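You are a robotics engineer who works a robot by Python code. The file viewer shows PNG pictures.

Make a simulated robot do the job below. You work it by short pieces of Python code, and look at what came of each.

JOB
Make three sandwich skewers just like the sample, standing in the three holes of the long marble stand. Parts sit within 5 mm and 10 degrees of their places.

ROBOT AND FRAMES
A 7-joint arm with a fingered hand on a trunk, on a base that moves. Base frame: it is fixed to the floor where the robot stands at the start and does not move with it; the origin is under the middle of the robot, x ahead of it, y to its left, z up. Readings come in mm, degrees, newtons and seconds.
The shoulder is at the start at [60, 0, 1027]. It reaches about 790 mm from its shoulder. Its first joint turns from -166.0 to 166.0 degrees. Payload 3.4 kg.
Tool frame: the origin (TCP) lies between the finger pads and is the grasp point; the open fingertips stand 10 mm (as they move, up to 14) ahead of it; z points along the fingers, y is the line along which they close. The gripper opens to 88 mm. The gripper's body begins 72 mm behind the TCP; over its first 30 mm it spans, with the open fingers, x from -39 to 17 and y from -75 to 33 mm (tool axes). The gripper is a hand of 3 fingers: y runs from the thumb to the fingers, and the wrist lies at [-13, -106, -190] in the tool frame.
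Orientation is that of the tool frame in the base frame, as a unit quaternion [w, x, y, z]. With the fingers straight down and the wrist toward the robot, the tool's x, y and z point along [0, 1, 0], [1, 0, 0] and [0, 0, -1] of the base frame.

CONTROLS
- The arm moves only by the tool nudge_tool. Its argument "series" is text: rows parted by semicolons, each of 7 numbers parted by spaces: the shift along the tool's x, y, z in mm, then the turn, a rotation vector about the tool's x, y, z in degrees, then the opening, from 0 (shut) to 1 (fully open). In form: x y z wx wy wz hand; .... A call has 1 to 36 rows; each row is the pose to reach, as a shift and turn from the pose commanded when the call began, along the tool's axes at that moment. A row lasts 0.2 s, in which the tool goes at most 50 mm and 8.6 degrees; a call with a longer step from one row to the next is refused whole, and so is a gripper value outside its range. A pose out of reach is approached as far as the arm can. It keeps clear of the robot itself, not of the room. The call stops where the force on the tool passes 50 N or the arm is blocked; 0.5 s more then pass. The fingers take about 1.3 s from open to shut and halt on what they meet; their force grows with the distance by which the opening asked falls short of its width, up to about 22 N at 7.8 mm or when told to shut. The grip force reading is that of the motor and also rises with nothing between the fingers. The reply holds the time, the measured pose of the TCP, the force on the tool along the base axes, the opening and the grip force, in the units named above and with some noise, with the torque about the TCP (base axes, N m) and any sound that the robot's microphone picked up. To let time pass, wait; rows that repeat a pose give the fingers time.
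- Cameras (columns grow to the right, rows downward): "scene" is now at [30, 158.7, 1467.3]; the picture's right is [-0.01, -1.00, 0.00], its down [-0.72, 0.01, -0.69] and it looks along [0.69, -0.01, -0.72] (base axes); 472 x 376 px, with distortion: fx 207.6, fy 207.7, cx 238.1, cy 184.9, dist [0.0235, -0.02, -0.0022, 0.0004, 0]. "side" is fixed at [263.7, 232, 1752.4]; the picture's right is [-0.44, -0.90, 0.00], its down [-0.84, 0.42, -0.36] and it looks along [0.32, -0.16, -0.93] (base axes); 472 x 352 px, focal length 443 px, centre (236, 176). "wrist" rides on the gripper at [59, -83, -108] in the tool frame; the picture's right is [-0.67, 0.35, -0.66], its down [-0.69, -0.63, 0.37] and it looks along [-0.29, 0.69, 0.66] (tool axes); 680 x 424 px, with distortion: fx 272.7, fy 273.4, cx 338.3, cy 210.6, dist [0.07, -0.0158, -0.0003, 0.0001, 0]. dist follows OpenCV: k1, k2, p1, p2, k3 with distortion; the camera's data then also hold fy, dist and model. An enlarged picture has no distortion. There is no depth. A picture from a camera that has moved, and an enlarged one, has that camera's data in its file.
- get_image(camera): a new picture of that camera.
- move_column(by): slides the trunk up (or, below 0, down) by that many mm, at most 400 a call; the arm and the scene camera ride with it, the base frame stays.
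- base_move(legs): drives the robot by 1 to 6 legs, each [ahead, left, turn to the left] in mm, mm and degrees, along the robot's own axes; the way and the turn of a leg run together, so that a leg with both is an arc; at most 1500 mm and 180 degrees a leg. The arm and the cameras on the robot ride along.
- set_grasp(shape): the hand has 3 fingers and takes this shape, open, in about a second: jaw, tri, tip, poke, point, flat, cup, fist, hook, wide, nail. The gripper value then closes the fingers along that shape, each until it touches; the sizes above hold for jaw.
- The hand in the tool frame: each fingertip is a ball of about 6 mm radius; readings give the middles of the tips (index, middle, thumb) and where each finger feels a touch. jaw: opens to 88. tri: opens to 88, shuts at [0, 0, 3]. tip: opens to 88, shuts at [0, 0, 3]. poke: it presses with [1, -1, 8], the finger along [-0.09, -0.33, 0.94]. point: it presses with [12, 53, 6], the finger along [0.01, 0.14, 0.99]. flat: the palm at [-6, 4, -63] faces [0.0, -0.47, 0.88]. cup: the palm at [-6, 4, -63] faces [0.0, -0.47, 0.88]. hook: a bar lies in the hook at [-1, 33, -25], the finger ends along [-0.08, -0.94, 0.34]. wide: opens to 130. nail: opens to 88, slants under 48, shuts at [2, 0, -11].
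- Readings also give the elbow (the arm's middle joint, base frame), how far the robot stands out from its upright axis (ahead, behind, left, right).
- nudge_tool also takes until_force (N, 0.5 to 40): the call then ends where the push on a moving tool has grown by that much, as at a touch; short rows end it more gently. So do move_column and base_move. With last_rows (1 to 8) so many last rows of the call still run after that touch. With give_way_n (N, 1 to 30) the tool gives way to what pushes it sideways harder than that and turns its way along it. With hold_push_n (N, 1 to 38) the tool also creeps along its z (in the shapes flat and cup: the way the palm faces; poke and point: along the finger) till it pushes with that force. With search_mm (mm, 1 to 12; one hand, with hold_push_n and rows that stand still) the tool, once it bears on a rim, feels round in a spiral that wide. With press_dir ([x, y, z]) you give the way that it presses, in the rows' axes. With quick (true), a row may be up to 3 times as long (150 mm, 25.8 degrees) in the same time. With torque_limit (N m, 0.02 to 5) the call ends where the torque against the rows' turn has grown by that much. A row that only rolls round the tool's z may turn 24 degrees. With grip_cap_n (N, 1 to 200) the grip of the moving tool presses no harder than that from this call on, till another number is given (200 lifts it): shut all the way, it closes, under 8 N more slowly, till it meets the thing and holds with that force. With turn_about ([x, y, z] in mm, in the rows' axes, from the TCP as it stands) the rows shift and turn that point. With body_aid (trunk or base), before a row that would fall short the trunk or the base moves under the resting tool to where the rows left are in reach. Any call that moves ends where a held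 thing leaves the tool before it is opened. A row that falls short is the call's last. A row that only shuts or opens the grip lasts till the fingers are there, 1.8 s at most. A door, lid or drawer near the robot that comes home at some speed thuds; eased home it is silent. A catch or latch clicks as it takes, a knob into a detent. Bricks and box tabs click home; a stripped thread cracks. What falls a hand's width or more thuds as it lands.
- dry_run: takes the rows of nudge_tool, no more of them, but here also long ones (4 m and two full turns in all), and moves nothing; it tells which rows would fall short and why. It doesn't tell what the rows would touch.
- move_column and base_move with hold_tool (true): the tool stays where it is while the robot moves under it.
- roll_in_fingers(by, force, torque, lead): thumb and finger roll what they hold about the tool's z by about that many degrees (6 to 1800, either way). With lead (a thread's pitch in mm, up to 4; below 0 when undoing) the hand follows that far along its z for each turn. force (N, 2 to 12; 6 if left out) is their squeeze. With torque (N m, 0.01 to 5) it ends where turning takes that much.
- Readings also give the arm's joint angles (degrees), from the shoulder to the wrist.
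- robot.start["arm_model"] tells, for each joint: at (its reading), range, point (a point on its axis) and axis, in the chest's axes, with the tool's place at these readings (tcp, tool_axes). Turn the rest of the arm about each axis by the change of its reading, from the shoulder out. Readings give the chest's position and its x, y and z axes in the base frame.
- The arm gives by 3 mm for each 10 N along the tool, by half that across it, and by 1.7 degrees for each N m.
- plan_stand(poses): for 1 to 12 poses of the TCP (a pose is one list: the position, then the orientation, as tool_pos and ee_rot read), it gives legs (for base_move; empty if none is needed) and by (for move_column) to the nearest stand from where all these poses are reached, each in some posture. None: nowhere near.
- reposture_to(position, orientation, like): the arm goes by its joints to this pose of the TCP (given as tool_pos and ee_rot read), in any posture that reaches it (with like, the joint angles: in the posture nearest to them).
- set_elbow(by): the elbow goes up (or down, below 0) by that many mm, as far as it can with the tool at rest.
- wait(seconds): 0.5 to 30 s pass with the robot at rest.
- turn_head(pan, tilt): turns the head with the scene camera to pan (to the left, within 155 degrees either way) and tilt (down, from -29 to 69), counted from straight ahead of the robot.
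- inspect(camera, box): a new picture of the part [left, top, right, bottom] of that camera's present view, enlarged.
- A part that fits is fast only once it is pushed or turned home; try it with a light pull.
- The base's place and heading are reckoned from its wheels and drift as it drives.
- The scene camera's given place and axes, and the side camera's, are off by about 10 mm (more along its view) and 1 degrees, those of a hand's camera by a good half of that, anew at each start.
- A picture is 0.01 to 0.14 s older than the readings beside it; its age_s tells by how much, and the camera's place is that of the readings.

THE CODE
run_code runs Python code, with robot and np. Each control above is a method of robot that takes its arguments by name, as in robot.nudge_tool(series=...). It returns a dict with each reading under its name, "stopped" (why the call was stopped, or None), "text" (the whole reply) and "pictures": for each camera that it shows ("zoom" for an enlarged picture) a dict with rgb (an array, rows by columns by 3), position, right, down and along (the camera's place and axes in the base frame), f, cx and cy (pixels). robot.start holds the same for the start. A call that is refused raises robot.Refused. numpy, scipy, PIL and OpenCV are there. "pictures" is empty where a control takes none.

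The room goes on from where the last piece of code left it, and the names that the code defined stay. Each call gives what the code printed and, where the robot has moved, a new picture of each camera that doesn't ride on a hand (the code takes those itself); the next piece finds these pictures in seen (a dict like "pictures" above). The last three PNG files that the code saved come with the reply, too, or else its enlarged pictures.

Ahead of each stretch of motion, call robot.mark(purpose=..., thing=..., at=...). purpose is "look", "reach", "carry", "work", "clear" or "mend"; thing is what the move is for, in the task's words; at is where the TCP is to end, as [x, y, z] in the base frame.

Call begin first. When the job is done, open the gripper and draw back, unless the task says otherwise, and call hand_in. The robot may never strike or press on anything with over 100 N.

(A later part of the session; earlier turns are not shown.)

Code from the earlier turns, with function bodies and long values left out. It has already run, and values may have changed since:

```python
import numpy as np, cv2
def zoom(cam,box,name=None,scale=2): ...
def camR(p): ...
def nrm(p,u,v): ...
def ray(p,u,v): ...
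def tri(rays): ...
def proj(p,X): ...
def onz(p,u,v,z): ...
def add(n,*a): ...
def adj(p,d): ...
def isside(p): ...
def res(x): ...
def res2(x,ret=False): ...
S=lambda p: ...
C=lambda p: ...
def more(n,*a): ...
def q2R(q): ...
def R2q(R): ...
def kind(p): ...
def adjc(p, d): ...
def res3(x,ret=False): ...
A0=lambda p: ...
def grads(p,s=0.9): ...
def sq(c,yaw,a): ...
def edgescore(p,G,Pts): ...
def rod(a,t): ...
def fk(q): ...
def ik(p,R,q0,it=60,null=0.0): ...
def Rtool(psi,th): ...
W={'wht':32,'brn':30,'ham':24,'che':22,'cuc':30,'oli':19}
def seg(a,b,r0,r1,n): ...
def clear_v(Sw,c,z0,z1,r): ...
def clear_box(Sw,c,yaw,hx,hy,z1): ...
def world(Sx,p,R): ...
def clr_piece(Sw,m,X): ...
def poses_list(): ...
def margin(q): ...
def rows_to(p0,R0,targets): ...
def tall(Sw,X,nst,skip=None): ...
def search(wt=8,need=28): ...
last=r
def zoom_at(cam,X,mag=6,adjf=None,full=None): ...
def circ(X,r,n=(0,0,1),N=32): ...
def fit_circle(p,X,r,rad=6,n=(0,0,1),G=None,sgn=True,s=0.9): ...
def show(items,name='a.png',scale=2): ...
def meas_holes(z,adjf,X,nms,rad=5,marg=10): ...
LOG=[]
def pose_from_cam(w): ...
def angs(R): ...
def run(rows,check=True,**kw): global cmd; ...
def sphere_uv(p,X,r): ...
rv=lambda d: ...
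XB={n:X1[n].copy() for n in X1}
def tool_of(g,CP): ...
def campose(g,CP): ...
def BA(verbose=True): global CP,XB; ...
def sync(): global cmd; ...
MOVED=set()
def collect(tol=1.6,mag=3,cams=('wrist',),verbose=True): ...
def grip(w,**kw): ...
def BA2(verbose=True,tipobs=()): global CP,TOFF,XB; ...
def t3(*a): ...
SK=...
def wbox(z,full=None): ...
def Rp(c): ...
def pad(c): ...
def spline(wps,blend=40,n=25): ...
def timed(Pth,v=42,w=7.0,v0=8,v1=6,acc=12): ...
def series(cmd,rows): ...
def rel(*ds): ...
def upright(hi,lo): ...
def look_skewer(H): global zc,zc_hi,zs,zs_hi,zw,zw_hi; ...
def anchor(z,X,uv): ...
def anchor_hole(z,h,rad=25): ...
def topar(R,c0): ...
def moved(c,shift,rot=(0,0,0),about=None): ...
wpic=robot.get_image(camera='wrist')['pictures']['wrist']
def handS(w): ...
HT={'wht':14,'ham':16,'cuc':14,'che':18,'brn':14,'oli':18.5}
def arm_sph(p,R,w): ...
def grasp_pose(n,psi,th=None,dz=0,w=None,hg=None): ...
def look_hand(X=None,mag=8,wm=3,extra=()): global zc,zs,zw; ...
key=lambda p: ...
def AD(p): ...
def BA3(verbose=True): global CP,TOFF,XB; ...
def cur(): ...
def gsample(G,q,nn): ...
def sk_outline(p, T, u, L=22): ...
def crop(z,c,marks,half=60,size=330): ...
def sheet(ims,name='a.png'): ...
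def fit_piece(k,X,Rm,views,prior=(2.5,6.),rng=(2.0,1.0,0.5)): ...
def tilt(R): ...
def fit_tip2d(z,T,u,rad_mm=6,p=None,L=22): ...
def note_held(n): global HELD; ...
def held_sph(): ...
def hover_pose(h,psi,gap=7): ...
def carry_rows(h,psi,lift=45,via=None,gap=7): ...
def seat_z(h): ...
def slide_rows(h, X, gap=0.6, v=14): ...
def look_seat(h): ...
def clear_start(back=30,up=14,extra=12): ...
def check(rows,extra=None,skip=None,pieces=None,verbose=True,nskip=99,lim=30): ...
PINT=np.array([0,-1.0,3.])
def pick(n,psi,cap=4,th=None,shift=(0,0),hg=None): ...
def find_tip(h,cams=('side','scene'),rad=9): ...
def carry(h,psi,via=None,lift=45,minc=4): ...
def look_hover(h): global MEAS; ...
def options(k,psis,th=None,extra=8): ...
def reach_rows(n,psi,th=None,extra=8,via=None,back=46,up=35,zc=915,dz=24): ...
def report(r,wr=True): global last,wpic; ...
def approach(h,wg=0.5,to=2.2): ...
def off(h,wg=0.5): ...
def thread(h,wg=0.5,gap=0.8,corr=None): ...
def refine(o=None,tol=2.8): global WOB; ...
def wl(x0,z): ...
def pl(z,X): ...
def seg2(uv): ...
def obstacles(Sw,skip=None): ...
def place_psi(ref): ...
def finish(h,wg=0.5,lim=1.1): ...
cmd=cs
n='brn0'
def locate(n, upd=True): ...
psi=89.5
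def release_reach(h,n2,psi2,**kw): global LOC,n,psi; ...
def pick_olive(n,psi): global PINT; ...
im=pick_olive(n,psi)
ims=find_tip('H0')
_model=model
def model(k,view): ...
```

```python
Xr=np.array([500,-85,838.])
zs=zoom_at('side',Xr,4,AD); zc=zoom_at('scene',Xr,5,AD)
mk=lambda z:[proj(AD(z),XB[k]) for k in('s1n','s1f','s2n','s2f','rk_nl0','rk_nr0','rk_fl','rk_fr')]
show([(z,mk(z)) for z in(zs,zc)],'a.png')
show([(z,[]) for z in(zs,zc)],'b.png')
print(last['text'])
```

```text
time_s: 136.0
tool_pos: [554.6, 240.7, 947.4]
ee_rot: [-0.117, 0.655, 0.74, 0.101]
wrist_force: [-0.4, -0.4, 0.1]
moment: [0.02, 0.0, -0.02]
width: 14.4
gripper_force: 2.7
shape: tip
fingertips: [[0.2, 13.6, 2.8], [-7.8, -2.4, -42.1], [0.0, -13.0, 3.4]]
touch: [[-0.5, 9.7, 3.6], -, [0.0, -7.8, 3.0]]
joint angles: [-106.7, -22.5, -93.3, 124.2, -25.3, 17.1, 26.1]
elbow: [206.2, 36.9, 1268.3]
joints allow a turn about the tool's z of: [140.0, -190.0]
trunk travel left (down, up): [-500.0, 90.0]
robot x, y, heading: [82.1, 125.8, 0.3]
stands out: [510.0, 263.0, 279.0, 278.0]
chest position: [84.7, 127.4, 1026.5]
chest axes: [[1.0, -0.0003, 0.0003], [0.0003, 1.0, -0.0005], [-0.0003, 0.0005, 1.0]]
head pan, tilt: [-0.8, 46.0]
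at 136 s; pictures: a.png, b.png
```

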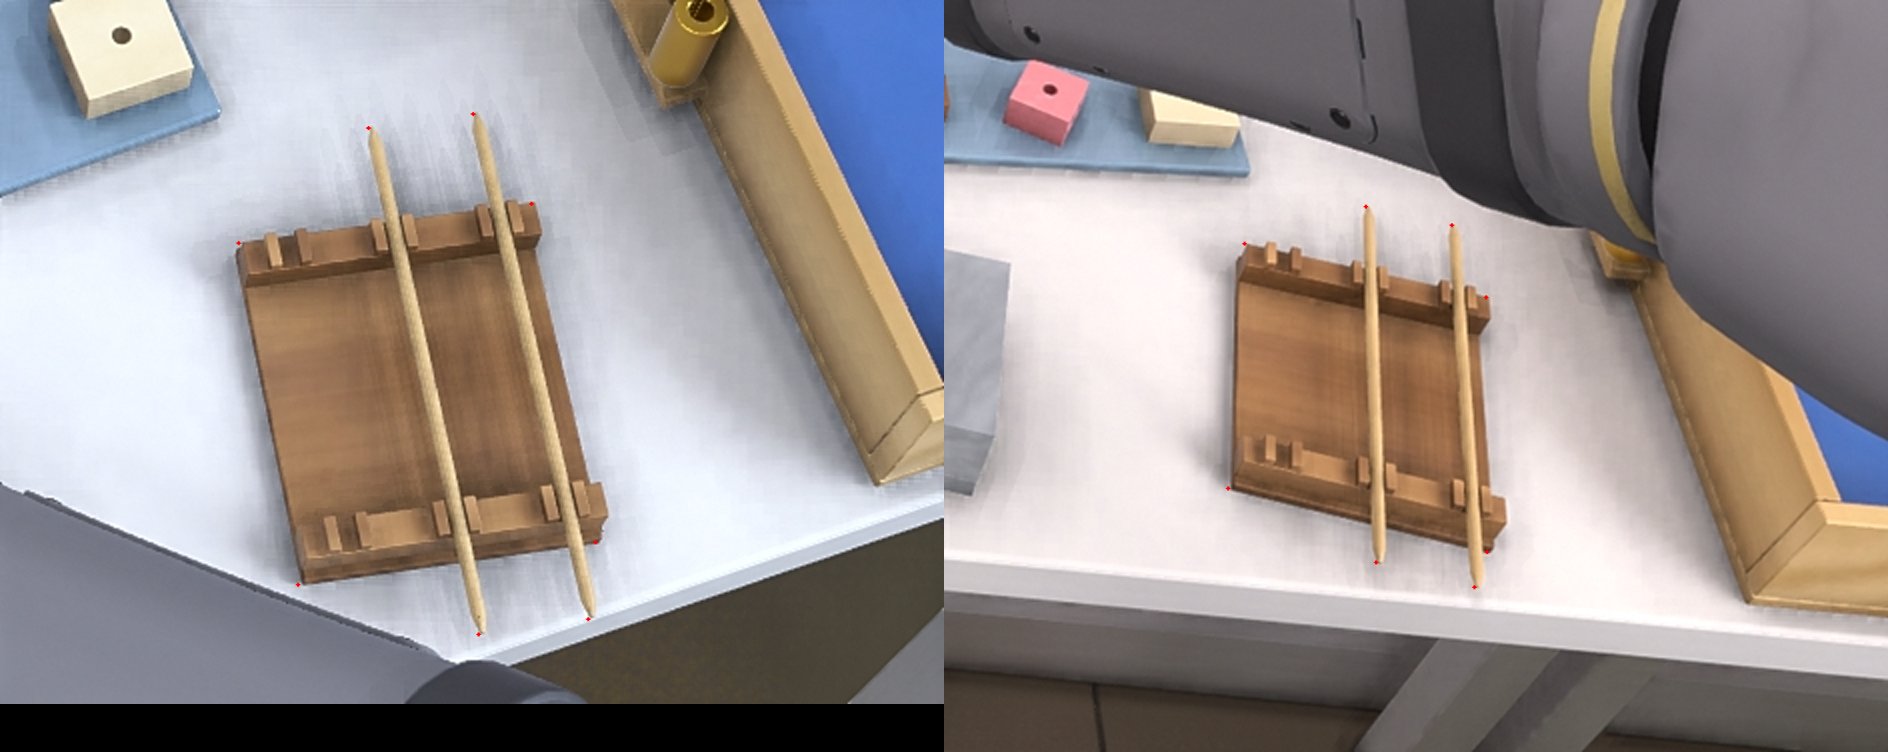

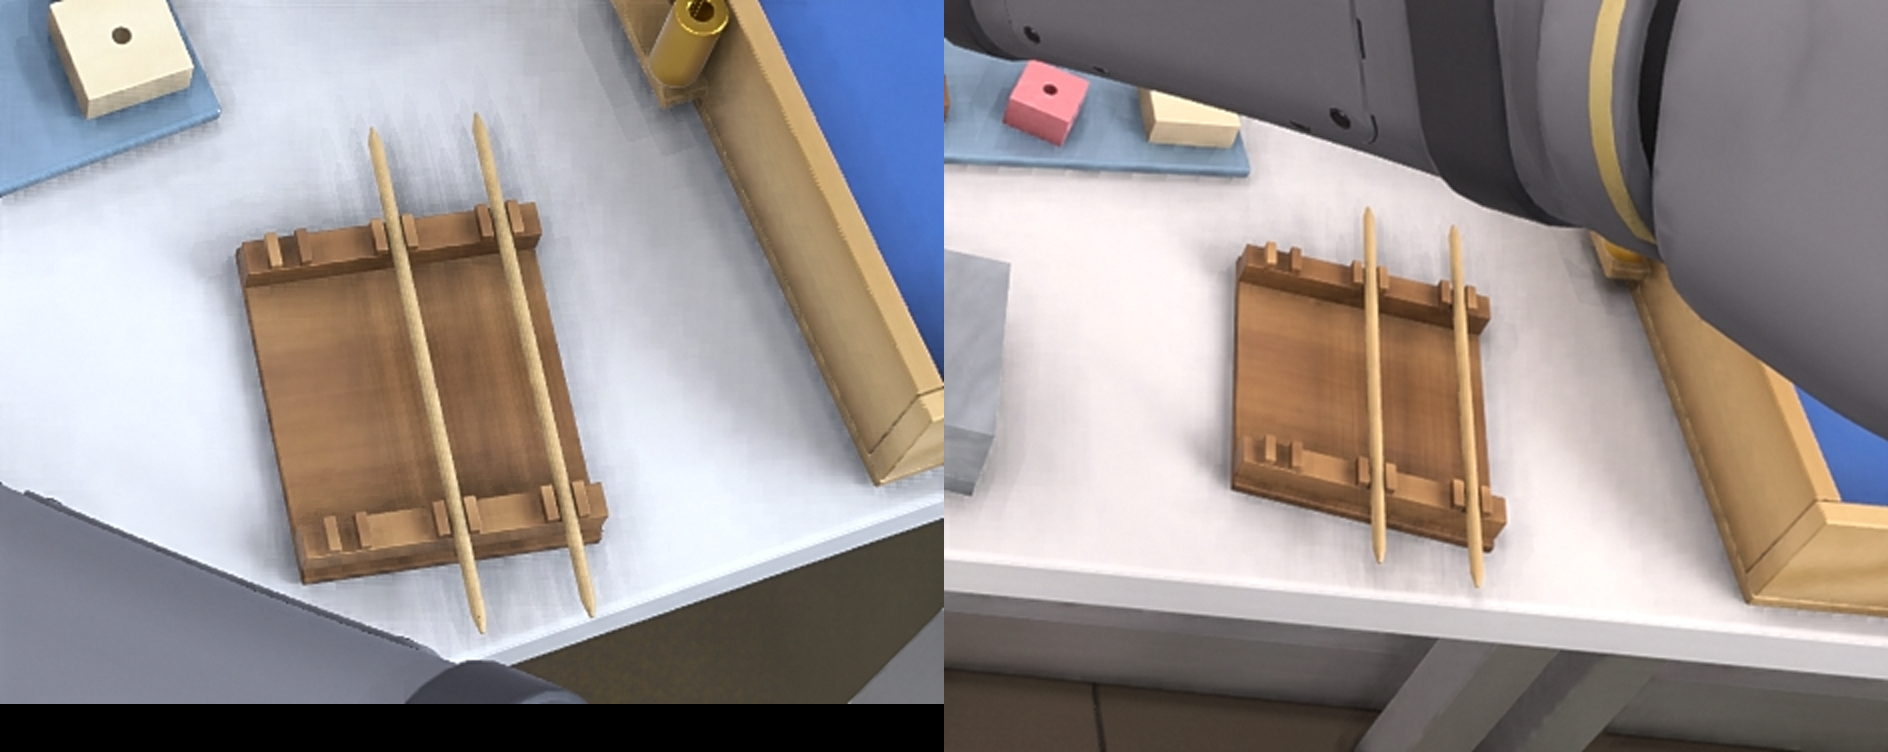

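```python
ms={'s1f':((373.5,127.5),(1368.5-944,207)),'s1n':((483,633.5),(1381-944,563)),'s2f':((477.5,113),(1453.5-944,225.5)),'s2n':((592.5,617.5),(1478-944,587.5))}
for k,(a,b) in ms.items():
    X,e=t3((zs,*a),(zc,*b)); Xa=onz(AD(zs),a[0]/2,a[1]/2,838.1); Xb=onz(AD(zc),b[0]/2,b[1]/2,838.1); print(k,X,e,Xa,Xb,'old',XB[k]); XB[k]=Xa*.6+Xb*.4
SK[1]=(XB['s1n'].copy(),XB['s1f'].copy()); SK[2]=(XB['s2n'].copy(),XB['s2f'].copy())
for i,(c,r,p,R) in enumerate(LOG):
    if r['shape']=='nail' or (i<len(LOG)-1 and LOG[i+1][1]['shape']=='nail'): print(i,r['time_s'],r['shape'],np.round(c,1),r['width'],np.round(r['joint angles']),r['fingertips'],r.get('touch'))
```

```text
s1f [572.42 -93.7  838.25] [0.27 0.27] [572.34 -93.99 838.1 ] [572.64 -93.54 838.1 ] old [572.8  -92.62 838.13]
s1n [429.3  -46.86 838.59] [0.11 0.11] [429.45 -46.91 838.1 ] [429.5  -47.21 838.1 ] old [429.74 -45.74 838.09]
s2f [ 563.45 -122.49  837.73] [0.33 0.33] [ 563.17 -122.64  838.1 ] [ 563.32 -121.94  838.1 ] old [ 563.43 -121.37  838.11]
s2n [420.28 -75.55 837.87] [0.06 0.06] [420.21 -75.52 838.1 ] [420.2  -75.36 838.1 ] old [420.29 -74.24 838.12]
3 15.6 jaw [555.6 238.3 971.8  95.   90.    0. ] 0.1 [ 29.  34.  14. 122. 101.  77. -68.] [[5.1, 3.0, 2.3], [-8.4, 2.3, 2.9], [0.1, -2.9, 1.1]] None
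4 16.5 nail [555.6 238.3 971.8  95.   90.   88. ] 79.6 [ 29.  34.  14. 122. 101.  77. -68.] [[0.5, 45.9, 2.7], [-6.7, -4.9, -36.9], [-0.3, -45.6, 3.1]] None
5 22.3 nail [493.8 -27.7 858.  155.1   0.   12. ] 12.7 [  39.   30.    0.  104.   40.   64. -128.] [[1.8, 11.5, -10.2], [-7.6, -2.0, -38.6], [1.9, -13.1, -12.1]] None
6 24.3 nail [489.8 -25.9 831.1 155.1   0.   12. ] 12.7 [  40.   32.    1.  106.   42.   60. -131.] [[1.8, 11.5, -10.2], [-7.6, -2.0, -38.6], [1.9, -13.1, -12.1]] None
7 25.6 nail [489.8 -25.9 831.1 155.1   0.    0. ] 0.2 [  40.   32.    1.  106.   42.   60. -131.] [[2.9, 2.7, -11.7], [-6.5, -3.4, -43.8], [2.0, -6.9, -12.4]] [[2.8, -0.2, -9.5], None, [2.2, -3.7, -9.5]]
8 26.9 nail [489.8 -25.9 845.1 155.1   0.    0. ] 0.2 [  40.   31.    1.  105.   41.   61. -130.] [[4.6, 3.7, -11.6], [-7.3, -2.7, -46.8], [2.0, -5.4, -11.7]] [[2.7, -0.7, -8.4], None, [1.7, -2.3, -7.4]]
9 28.9 nail [489.8 -25.9 845.1 155.1   0.    0. ] 0.2 [  40.   31.    1.  106.   41.   61. -130.] [[4.6, 3.7, -11.6], [-7.3, -2.7, -46.8], [2.0, -5.4, -11.7]] [[2.3, -1.4, -8.7], None, [1.6, -1.5, -8.3]]
10 34.6 nail [555.8 248.6 964.6  95.   88.6   0.    7.3] 0.2 [ 24.  31.  12. 123. 101.  72. -61.] [[2.5, 1.8, -11.4], [-7.3, -2.7, -46.8], [2.1, -7.2, -12.4]] [[0.6, 0.1, -6.9], None, [1.4, -2.2, -6.4]]
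11 35.7 nail [556.7 249.5 954.4  95.   88.5   0.    8.2] 0.2 [ 24.  33.  12. 123. 101.  72. -61.] [[4.9, 1.8, -10.3], [-6.9, -1.9, -47.5], [3.4, -6.6, -11.4]] [None, None, [4.3, -1.4, -5.4]]
12 36.9 nail [555.4 247.9 953.5  95.   92.4   0.    7.4] 0.2 [ 25.  36.  12. 122. 102.  75. -62.] [[4.9, 1.8, -10.3], [-6.9, -1.9, -47.5], [3.4, -6.6, -11.4]] [None, None, [5.9, -2.3, -5.7]]
13 39.1 nail [554.6 248.4 921.4  95.   92.4   0.    7.4] 0.2 [ 25.  42.  12. 120. 102.  75. -67.] [[4.2, 1.2, -10.6], [-6.9, -1.9, -47.5], [1.8, -6.5, -11.4]] [None, None, [5.4, -2.1, -5.7]]
at 136 s; pictures: none, as the robot has not moved
```

```python
print(robot.start['arm_model'])
def sk_pose(i,dz=0,zt=-6.7,w=12):
    a,b=SK[i]; u=(a-b); ps=np.degrees(np.arctan2(u[1],u[0])); e=pad([0,0,0,ps,0,w]); e[:3]=0.63*a+0.37*b-Rp(e)@np.array([1.8,-0.5,zt])+[0,0,dz]; return e
g=sk_pose(1); print(g)
c,a=clear_start(50,16); pre=sk_pose(1,27)
r1=timed(spline([c,a]),v=30); v1=pad([510,20,940,140,5,20]); r2=timed(spline([a,v1,pre+pad([0,0,20]),pre],blend=[60,18]))
e=pad([533.5,176.5,964,95,89,0,7.3]); r3=timed(spline([g,g+pad([0,0,47]),pad([500,60,980,116,40,0,3.6]),e],blend=[25,60]))
def sim(rows,q=None,every=2):
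    q=np.array(last['joint angles'],float) if q is None else q; ch=np.array(last['chest position']); prev=cmd
    for i,r in enumerate(rows):
        for t in (.5,1):
            x=prev+(r-prev)*t; q,er=ik(x[:3]-ch,Rp(x),q,it=12)
        prev=r
        if i%every==0 or i==len(rows)-1: print(i,np.round(r),np.round(q),round(er,1),np.round(fk(q)[2][3]+ch))
    return q
sim(np.vstack([r1,r2,[g],r3,[e-pad([0,0,43])]]),every=3)
print(robot.dry_run(series=series(cmd,np.array([a,v1,pre,g,g+pad([0,0,47]),pad([500,60,980,116,40,0,3.6]),e,e-pad([0,0,43])])))['text'])
```

```text
{'at': [74.07, -49.54, 97.75, 64.17, 25.99, 72.69, 41.99], 'range': [[-164.0, 164.0], [-84.0, 118.0], [-147.0, 147.0], [2.0, 147.0], [-164.0, 164.0], [-115.0, 115.0], [-172.0, 172.0]], 'point': [[60.6, -1.2, -153.2], [60.7, -1.4, 0.3], [44.4, 55.6, 51.1], [38.3, 201.0, 166.0], [92.0, 281.8, 206.6], [249.4, 416.8, 246.9], [291.5, 416.9, 191.0]], 'axis': [[-0.0007, 0.0014, -1.0], [0.9616, 0.2744, -0.0003], [-0.2084, 0.7308, 0.65], [-0.3067, 0.5823, -0.7529], [0.7451, 0.6391, 0.1907], [-0.5352, 0.7436, -0.4007], [0.6016, 0.0026, -0.7988]], 'slides': [False, False, False, False, False, False, False], 'tcp': [355.3, 430.0, 57.1], 'tool_axes': [[-0.0012, 1.0, 0.0023], [1.0, 0.0012, -0.0003], [-0.0003, 0.0023, -1.0]]}
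[484.24 -64.42 831.4  161.88   0.    12.     0.  ]
0 [556. 231. 951.  97.  18.  32.   0.] [-104.  -24.  -91.  124.  -26.   18.   25.] 0.0 [ 204.   31. 1264.]
3 [561. 190. 964.  97.  18.  32.   0.] [-96. -30. -88. 122. -27.  23.  19.] 0.0 [ 193.    1. 1253.]
6 [549. 151. 958. 107.  15.  29.   0.] [-91. -41. -86. 121. -32.  31.   4.] 0.0 [ 184.  -44. 1223.]
9 [526.  74. 948. 126.   9.  24.   0.] [-86. -59. -86. 114. -36.  49. -24.] 0.0 [ 164.  -97. 1164.]
12 [503.  -3. 922. 146.   4.  18.   0.] [-84. -71. -87. 106. -40.  66. -53.] 0.0 [ 152. -122. 1113.]
15 [486. -60. 879. 161.   0.  12.   0.] [-84. -79. -91.  97. -43.  76. -75.] 0.0 [ 153. -132. 1076.]
18 [484. -64. 831. 162.   0.  12.   0.] [-84. -83. -96.  96. -47.  74. -80.] 0.0 [ 155. -135. 1055.]
21 [485. -55. 884. 158.   3.  11.   0.] [-85. -78. -91.  96. -42.  77. -72.] 0.0 [ 156. -131. 1081.]
24 [490. -16. 918. 144.  16.   7.   1.] [-87. -72. -91.  98. -35.  74. -50.] 0.0 [ 165. -124. 1105.]
27 [495.  24. 950. 130.  28.   4.   3.] [-86. -68. -90. 100. -26.  69. -31.] 0.0 [ 163. -118. 1123.]
30 [503.  65. 969. 117.  43.   1.   4.] [-85. -68. -91. 105. -18.  62. -16.] 0.0 [ 158. -117. 1125.]
33 [514. 108. 973. 107.  60.   0.   5.] [-84. -72. -93. 111. -10.  52.  -6.] 0.0 [ 155. -124. 1106.]
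36 [526. 150. 968. 100.  78.   0.   6.] [-85. -81. -97. 118.  -4.  39.  -3.] 0.0 [ 156. -134. 1062.]
39 [533. 174. 964.  95.  88.   0.   7.] [ -86.  -84. -102.  122.    9.   31.  -12.] 1.5 [ 162. -135. 1046.]
41 [534. 176. 921.  95.  89.   0.   7.] [ -89.  -84. -111.  120.   19.   32.  -26.] 4.0 [ 175. -134. 1042.]
every row is in reach
fingertips at the last pose, as now bent (base frame): [[547.0, 181.0, 918.0], [533.0, 134.0, 915.0], [520.0, 179.0, 922.0]]
at 136 s; pictures: scene, side
```

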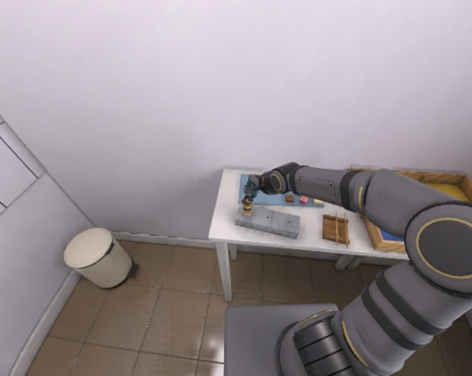

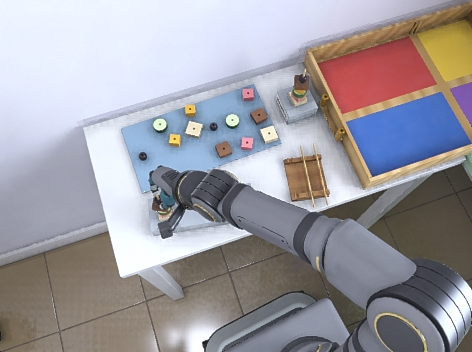

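```python
print(sorted({(r['width'],r['fingertips'][0][2],r['fingertips'][2][2]) for c_,r,p,R in LOG if r['shape']=='tip' and r['gripper_force']<1.5}))
print(W,HT)
c,a=clear_start(52,16,extra=10); r1=timed(spline([c,c+pad([1,-10,7]),a],blend=8),v=30)
w0=cmd[5]; cmd[5]=c[5]; check(r1,skip='H0'); cmd[5]=w0
print(np.round(r1,1))
```

```text
[(28.1, 3.2, 2.5), (31.1, 3.1, 2.8), (31.8, 3.9, 2.7), (32.1, 4.1, 1.5), (35.3, 3.8, 3.0), (36.9, 2.9, 2.1), (37.4, 4.4, 2.9), (37.9, 2.9, 2.3), (39.6, 4.3, 1.8), (40.2, 3.6, 2.4), (40.4, 3.6, 2.4), (41.8, 3.2, 1.9), (44.4, 3.6, 4.0), (75.9, 2.1, 2.0)]
{'wht': 32, 'brn': 30, 'ham': 24, 'che': 22, 'cuc': 30, 'oli': 20} {'wht': 14, 'ham': 16, 'cuc': 14, 'che': 18, 'brn': 14, 'oli': 18}
n 5 clear {'hand:H0own': (12, 0)} | q_end [-96. -30. -88. 122. -27.  23.  19.   0.] margin 23.0 max e 0.0
[[555.6 234.1 952.   97.   18.   30.    0. ]
 [557.3 219.9 957.1  97.   18.   30.    0. ]
 [559.4 204.  960.6  97.   18.   30.    0. ]
 [560.7 193.6 962.8  97.   18.   30.    0. ]
 [561.4 188.4 964.   97.   18.   30.    0. ]]
at 136 s; pictures: none, as the robot has not moved
```

```python
sync(); c,a=clear_start(52,16,extra=10); r1=timed(spline([c,c+pad([1,-10,7]),a],blend=8),v=30)
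robot.mark(purpose='clear',thing='olive',at=[float(v) for v in a[:3]])
grip(c[5]); run(r1)
g=sk_pose(1); pre=sk_pose(1,27)
robot.mark(purpose='reach',thing='skewer',at=[float(v) for v in g[:3]])
r=robot.set_grasp(shape='nail'); cmd[5]=88; report(r); sync()
v1=pad([510,20,935,140,5,30]); r2=timed(spline([cmd,v1,pre+pad([0,0,20]),pre],blend=[60,18]))
w_=check(r2,pieces=''); assert min(v[0] for k,v in w_.items() if k[1] in('H0','sample','tray','stand','pieces'))>10
run(r2); refine()
p,R=cur(); print('skewer in tool',R.T@(SK[1][0]-p),R.T@(SK[1][1]-p))
zw=zoom_at('wrist',g[:3]+[0,0,15],1.6,AD,wpic); ln=lambda z,i:(proj(AD(z),np.array(SK[i])),(255,0,0))
zs=zoom_at('side',g[:3],6,AD); zc=zoom_at('scene',g[:3],6,AD)
tp=[p+R@np.array(last['fingertips'][i]) for i in(0,2)]
mk=lambda z:[ln(z,1),ln(z,2)]+[(sphere_uv(AD(z),t,6),(0,0,255)) for t in tp]
show([(zw,mk(zw))],'a.png'); show([(z,mk(z)) for z in(zs,zc)],'b.png')
```

```text
stop: None t 137.6 pos [554.6 240.7 947.3] err [ 0.39 -0.3  -0.56] [97.  17.8 -0.2] F [-0.1, -0.5, 0.2] w 27.3 gf 0.0 tips [-0.1, 21.1, 3.9] [-0.1, -22.0, 3.1] q [-107.  -22.  -93.  124.  -25.   17.   26.] elb z 1268.3
stop: None t 139.2 pos [561.1 188.8 963.2] err [ 0.55 -0.59 -0.66] [97.  17.8 -0.2] F [-0.2, -0.2, -0.5] w 27.1 gf 0.0 tips [-0.1, 21.1, 3.9] [-0.1, -22.0, 3.1] q [-96. -30. -88. 122. -27.  24.  18.] elb z 1251.6
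stop: None t 140.1 pos [561.2 188.7 963.3] err [ 0.65 -0.69 -0.56] [97.  17.8 -0.2] F [0.4, 0.7, 0.6] w 76.4 gf 0.1 tips [0.3, 47.8, 1.9] [-0.2, -48.9, 1.1] q [-96. -30. -88. 122. -27.  24.  18.] elb z 1251.6
n 14 clear {'hand:rack': (20, 13)} | q_end [-84. -80. -94.  96. -45.  76. -78.   0.] margin 4.0 max e 0.0
stop: None t 145.1 pos [484.6 -65.5 857.3] err [ 0.36 -1.08 -1.1 ] [161.8  -0.2   0. ] F [0.2, -0.7, 0.1] w 14.4 gf 2.6 tips [1.8, 10.5, -11.0] [1.3, -13.9, -11.7] q [ -86.  -69. -103.   96.  -31.   69.  -87.] elb z 1115.2
refine 4 landmarks [ 0.04 -0.23  1.    0.01  0.03 -0.02] rms 0.18
skewer in tool [57.94 -0.61 19.42] [-92.51  -0.17  19.88]
at 145 s; pictures: scene, side, a.png, b.png
```

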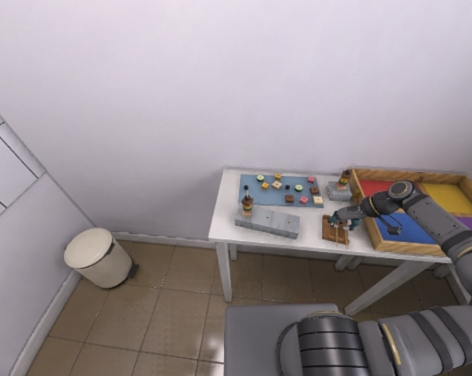

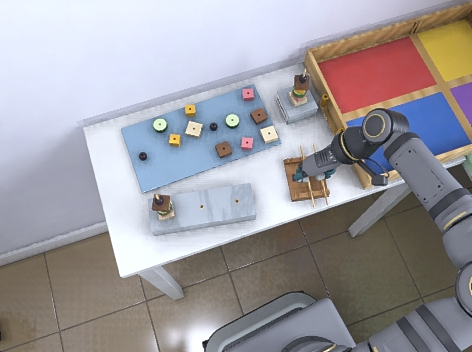

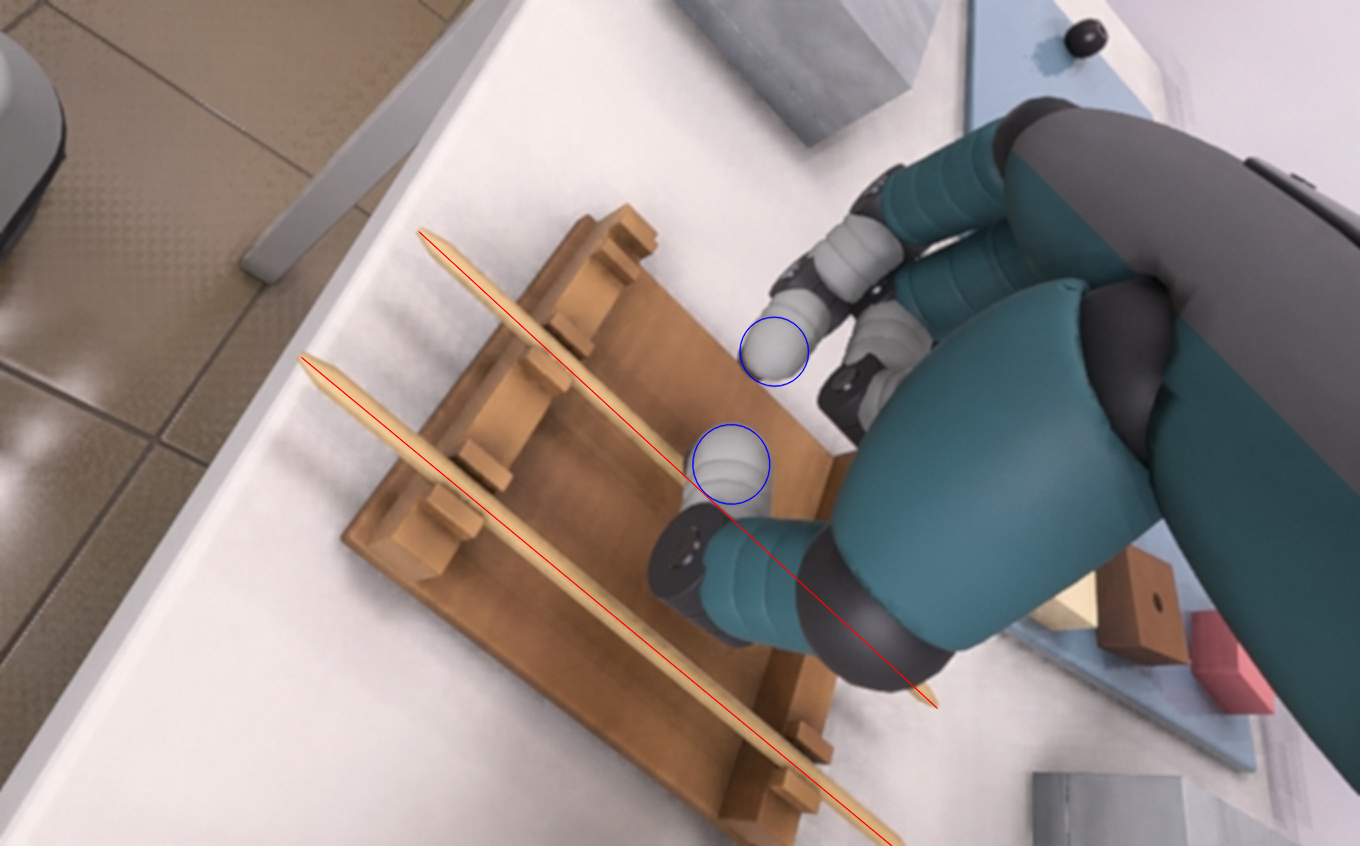

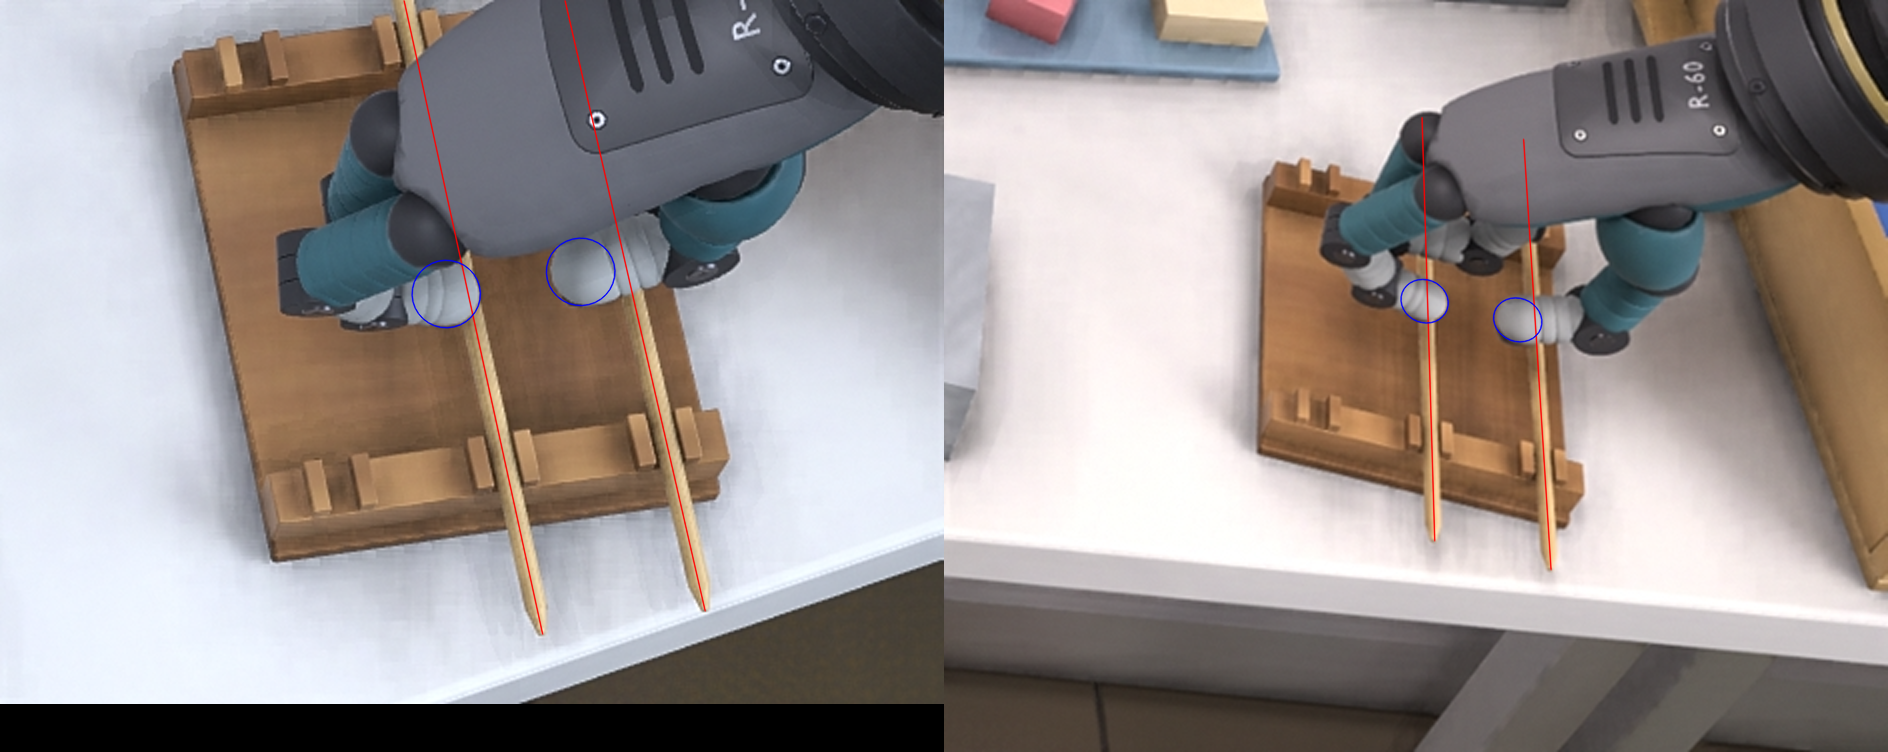

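```python
Xk,e=t3((zs,698,255),(zc,1601-944,330),(zw,695,555)); p,R=cur(); print('thumb knuckle',R.T@(Xk-p),e)
Xk2,e=t3((zs,375,300),(zc,1373-944,282),(zw,800,285)); print('index knuckle',R.T@(Xk2-p),e)
print(R.T@(SK[2][0]-p),R.T@(SK[2][1]-p),last['fingertips'])
```

```text
thumb knuckle [  3.68 -33.31 -17.9 ] [0.51 0.59 1.04]
index knuckle [  2.74  24.7  -14.13] [0.9  1.03 1.37]
[ 57.81 -30.51  19.43] [-92.7  -30.18  19.89] [[1.8, 10.5, -11.0], [-7.2, -3.4, -42.5], [1.3, -13.9, -11.7]]
at 145 s; pictures: none, as the robot has not moved
```

```python
sync(); g=sk_pose(1,zt=-6.8); d=g-cmd; print(d)
rows=np.array([cmd+d*np.array([a,a,b,a,a,a,a]) for a,b in((.5,.17),(.9,.35),(1,.53),(1,.7),(1,.85),(1,.96),(1,1),(1,1))])
r=run(rows,until_force=3)
refine(); p,R=cur(); print('skewer in tool',R.T@(SK[1][0]-p),R.T@(SK[1][1]-p))
zt=(R.T@(SK[1][0]*.63+SK[1][1]*.37-p))[2]
if r['stopped'] is None and -8<zt<-5.6: grip(0,grip_cap_n=4.5)
zw=zoom_at('wrist',g[:3]+[0,0,15],1.6,AD,wpic); zs=zoom_at('side',g[:3],6,AD); zc=zoom_at('scene',g[:3],6,AD)
p,R=cur(); tp=[p+R@np.array(last['fingertips'][i]) for i in(0,2)]
show([(zw,mk(zw))],'a.png'); show([(z,mk(z)) for z in(zs,zc)],'b.png')
```

```text
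[ -0.38   0.18 -26.4    0.     0.     0.     0.  ]
stop: None t 147.2 pos [485.1 -65.4 831.1] err [ 0.86 -0.98 -0.2 ] [161.8  -0.2   0. ] F [-0.2, -0.5, -0.7] w 13.9 gf 0.0 tips [1.7, 11.9, -10.7] [1.4, -13.0, -12.2] q [ -88.  -70. -107.   96.  -31.   66.  -89.] elb z 1107.8
refine 1 landmarks [ 0.24  0.02  0.4   0.01 -0.   -0.01] rms 0.06
skewer in tool [58.18  0.11 -6.89] [-92.27   0.5   -6.63]
stop: None t 148.8 pos [485.1 -65.3 831.2] err [ 0.86 -0.88 -0.1 ] [161.9  -0.   -0.1] F [-0.4, -0.8, 0.4] w 0.2 gf 4.5 tips [4.4, 3.9, -9.9] [2.2, -8.0, -12.4] q [ -88.  -70. -107.   96.  -31.   66.  -89.] elb z 1107.8
  >> touch: [[2.2, -1.9, -5.7], -, [-0.3, -4.0, -5.1]]
at 149 s; pictures: scene, side, a.png, b.png
```

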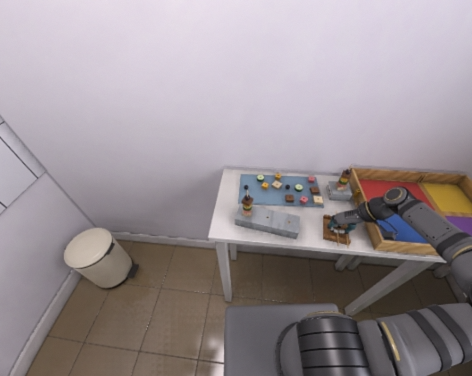

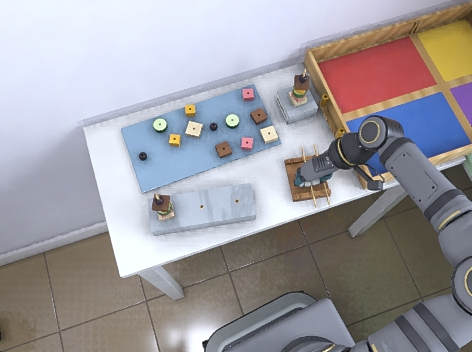

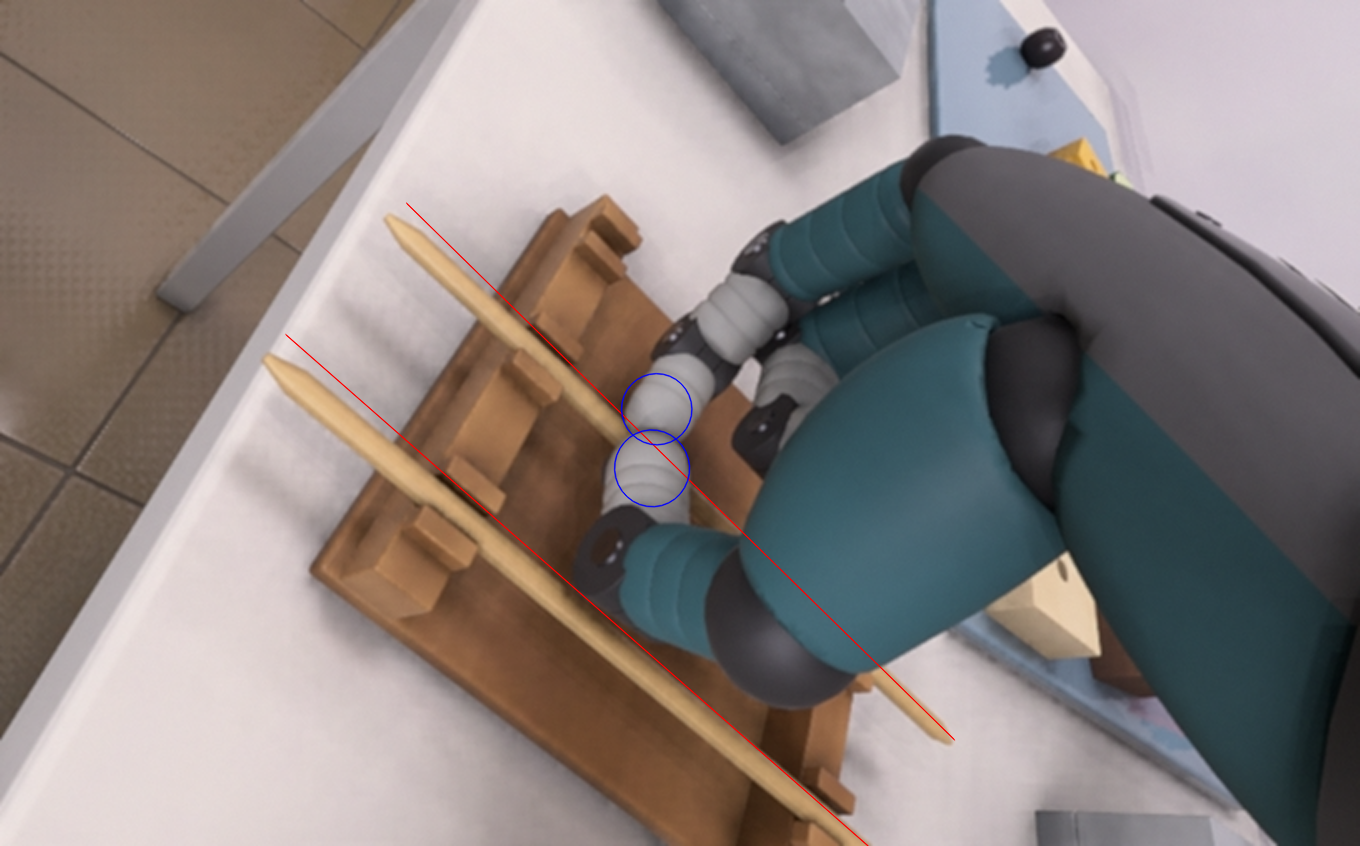

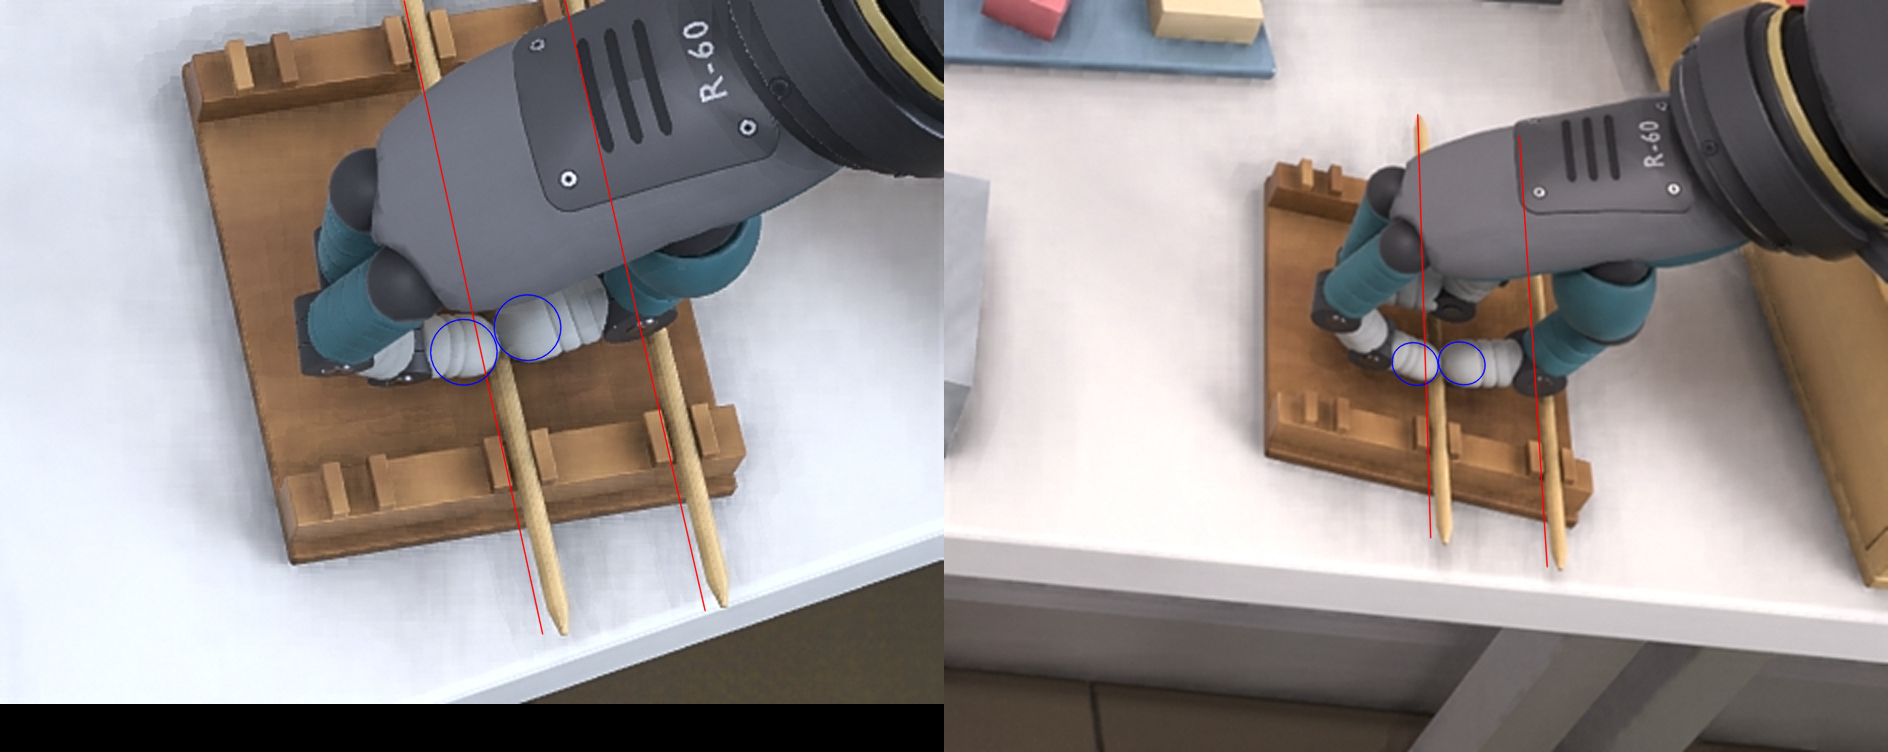

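```python
robot.mark(purpose='carry',thing='skewer',at=[533.0,176.0,921.0])
run(rel([0,0,1.5],[0,0,4],[0,0,8],[0,0,12],[0,0,15],[0,0,16])); refine()
p,R=cur(); Xm=p+R@[-18,0,-7]
zw=zoom_at('wrist',p+R@[0,0,-7],1.6,AD,wpic); zs=zoom_at('side',Xm,4,AD); zc=zoom_at('scene',Xm,5,AD)
show([(zw,[])],'a.png'); show([(z,[]) for z in(zs,zc)],'b.png')
```

```text
stop: None t 150.4 pos [483.8 -64.2 847.6] err [-0.44  0.22  0.3 ] [161.9  -0.1  -0.1] F [0.1, 0.8, -0.3] w 0.2 gf 4.3 tips [4.4, 3.9, -9.9] [2.2, -8.0, -12.4] q [ -87.  -68. -106.   96.  -30.   68.  -88.] elb z 1116.6
  >> touch: [[1.2, -0.8, -6.0], -, [0.8, -3.6, -6.7]]
refine 3 landmarks [-0.24 -0.66 -0.32 -0.02  0.   -0.01] rms 0.08
at 150 s; pictures: scene, side, a.png, b.png
```

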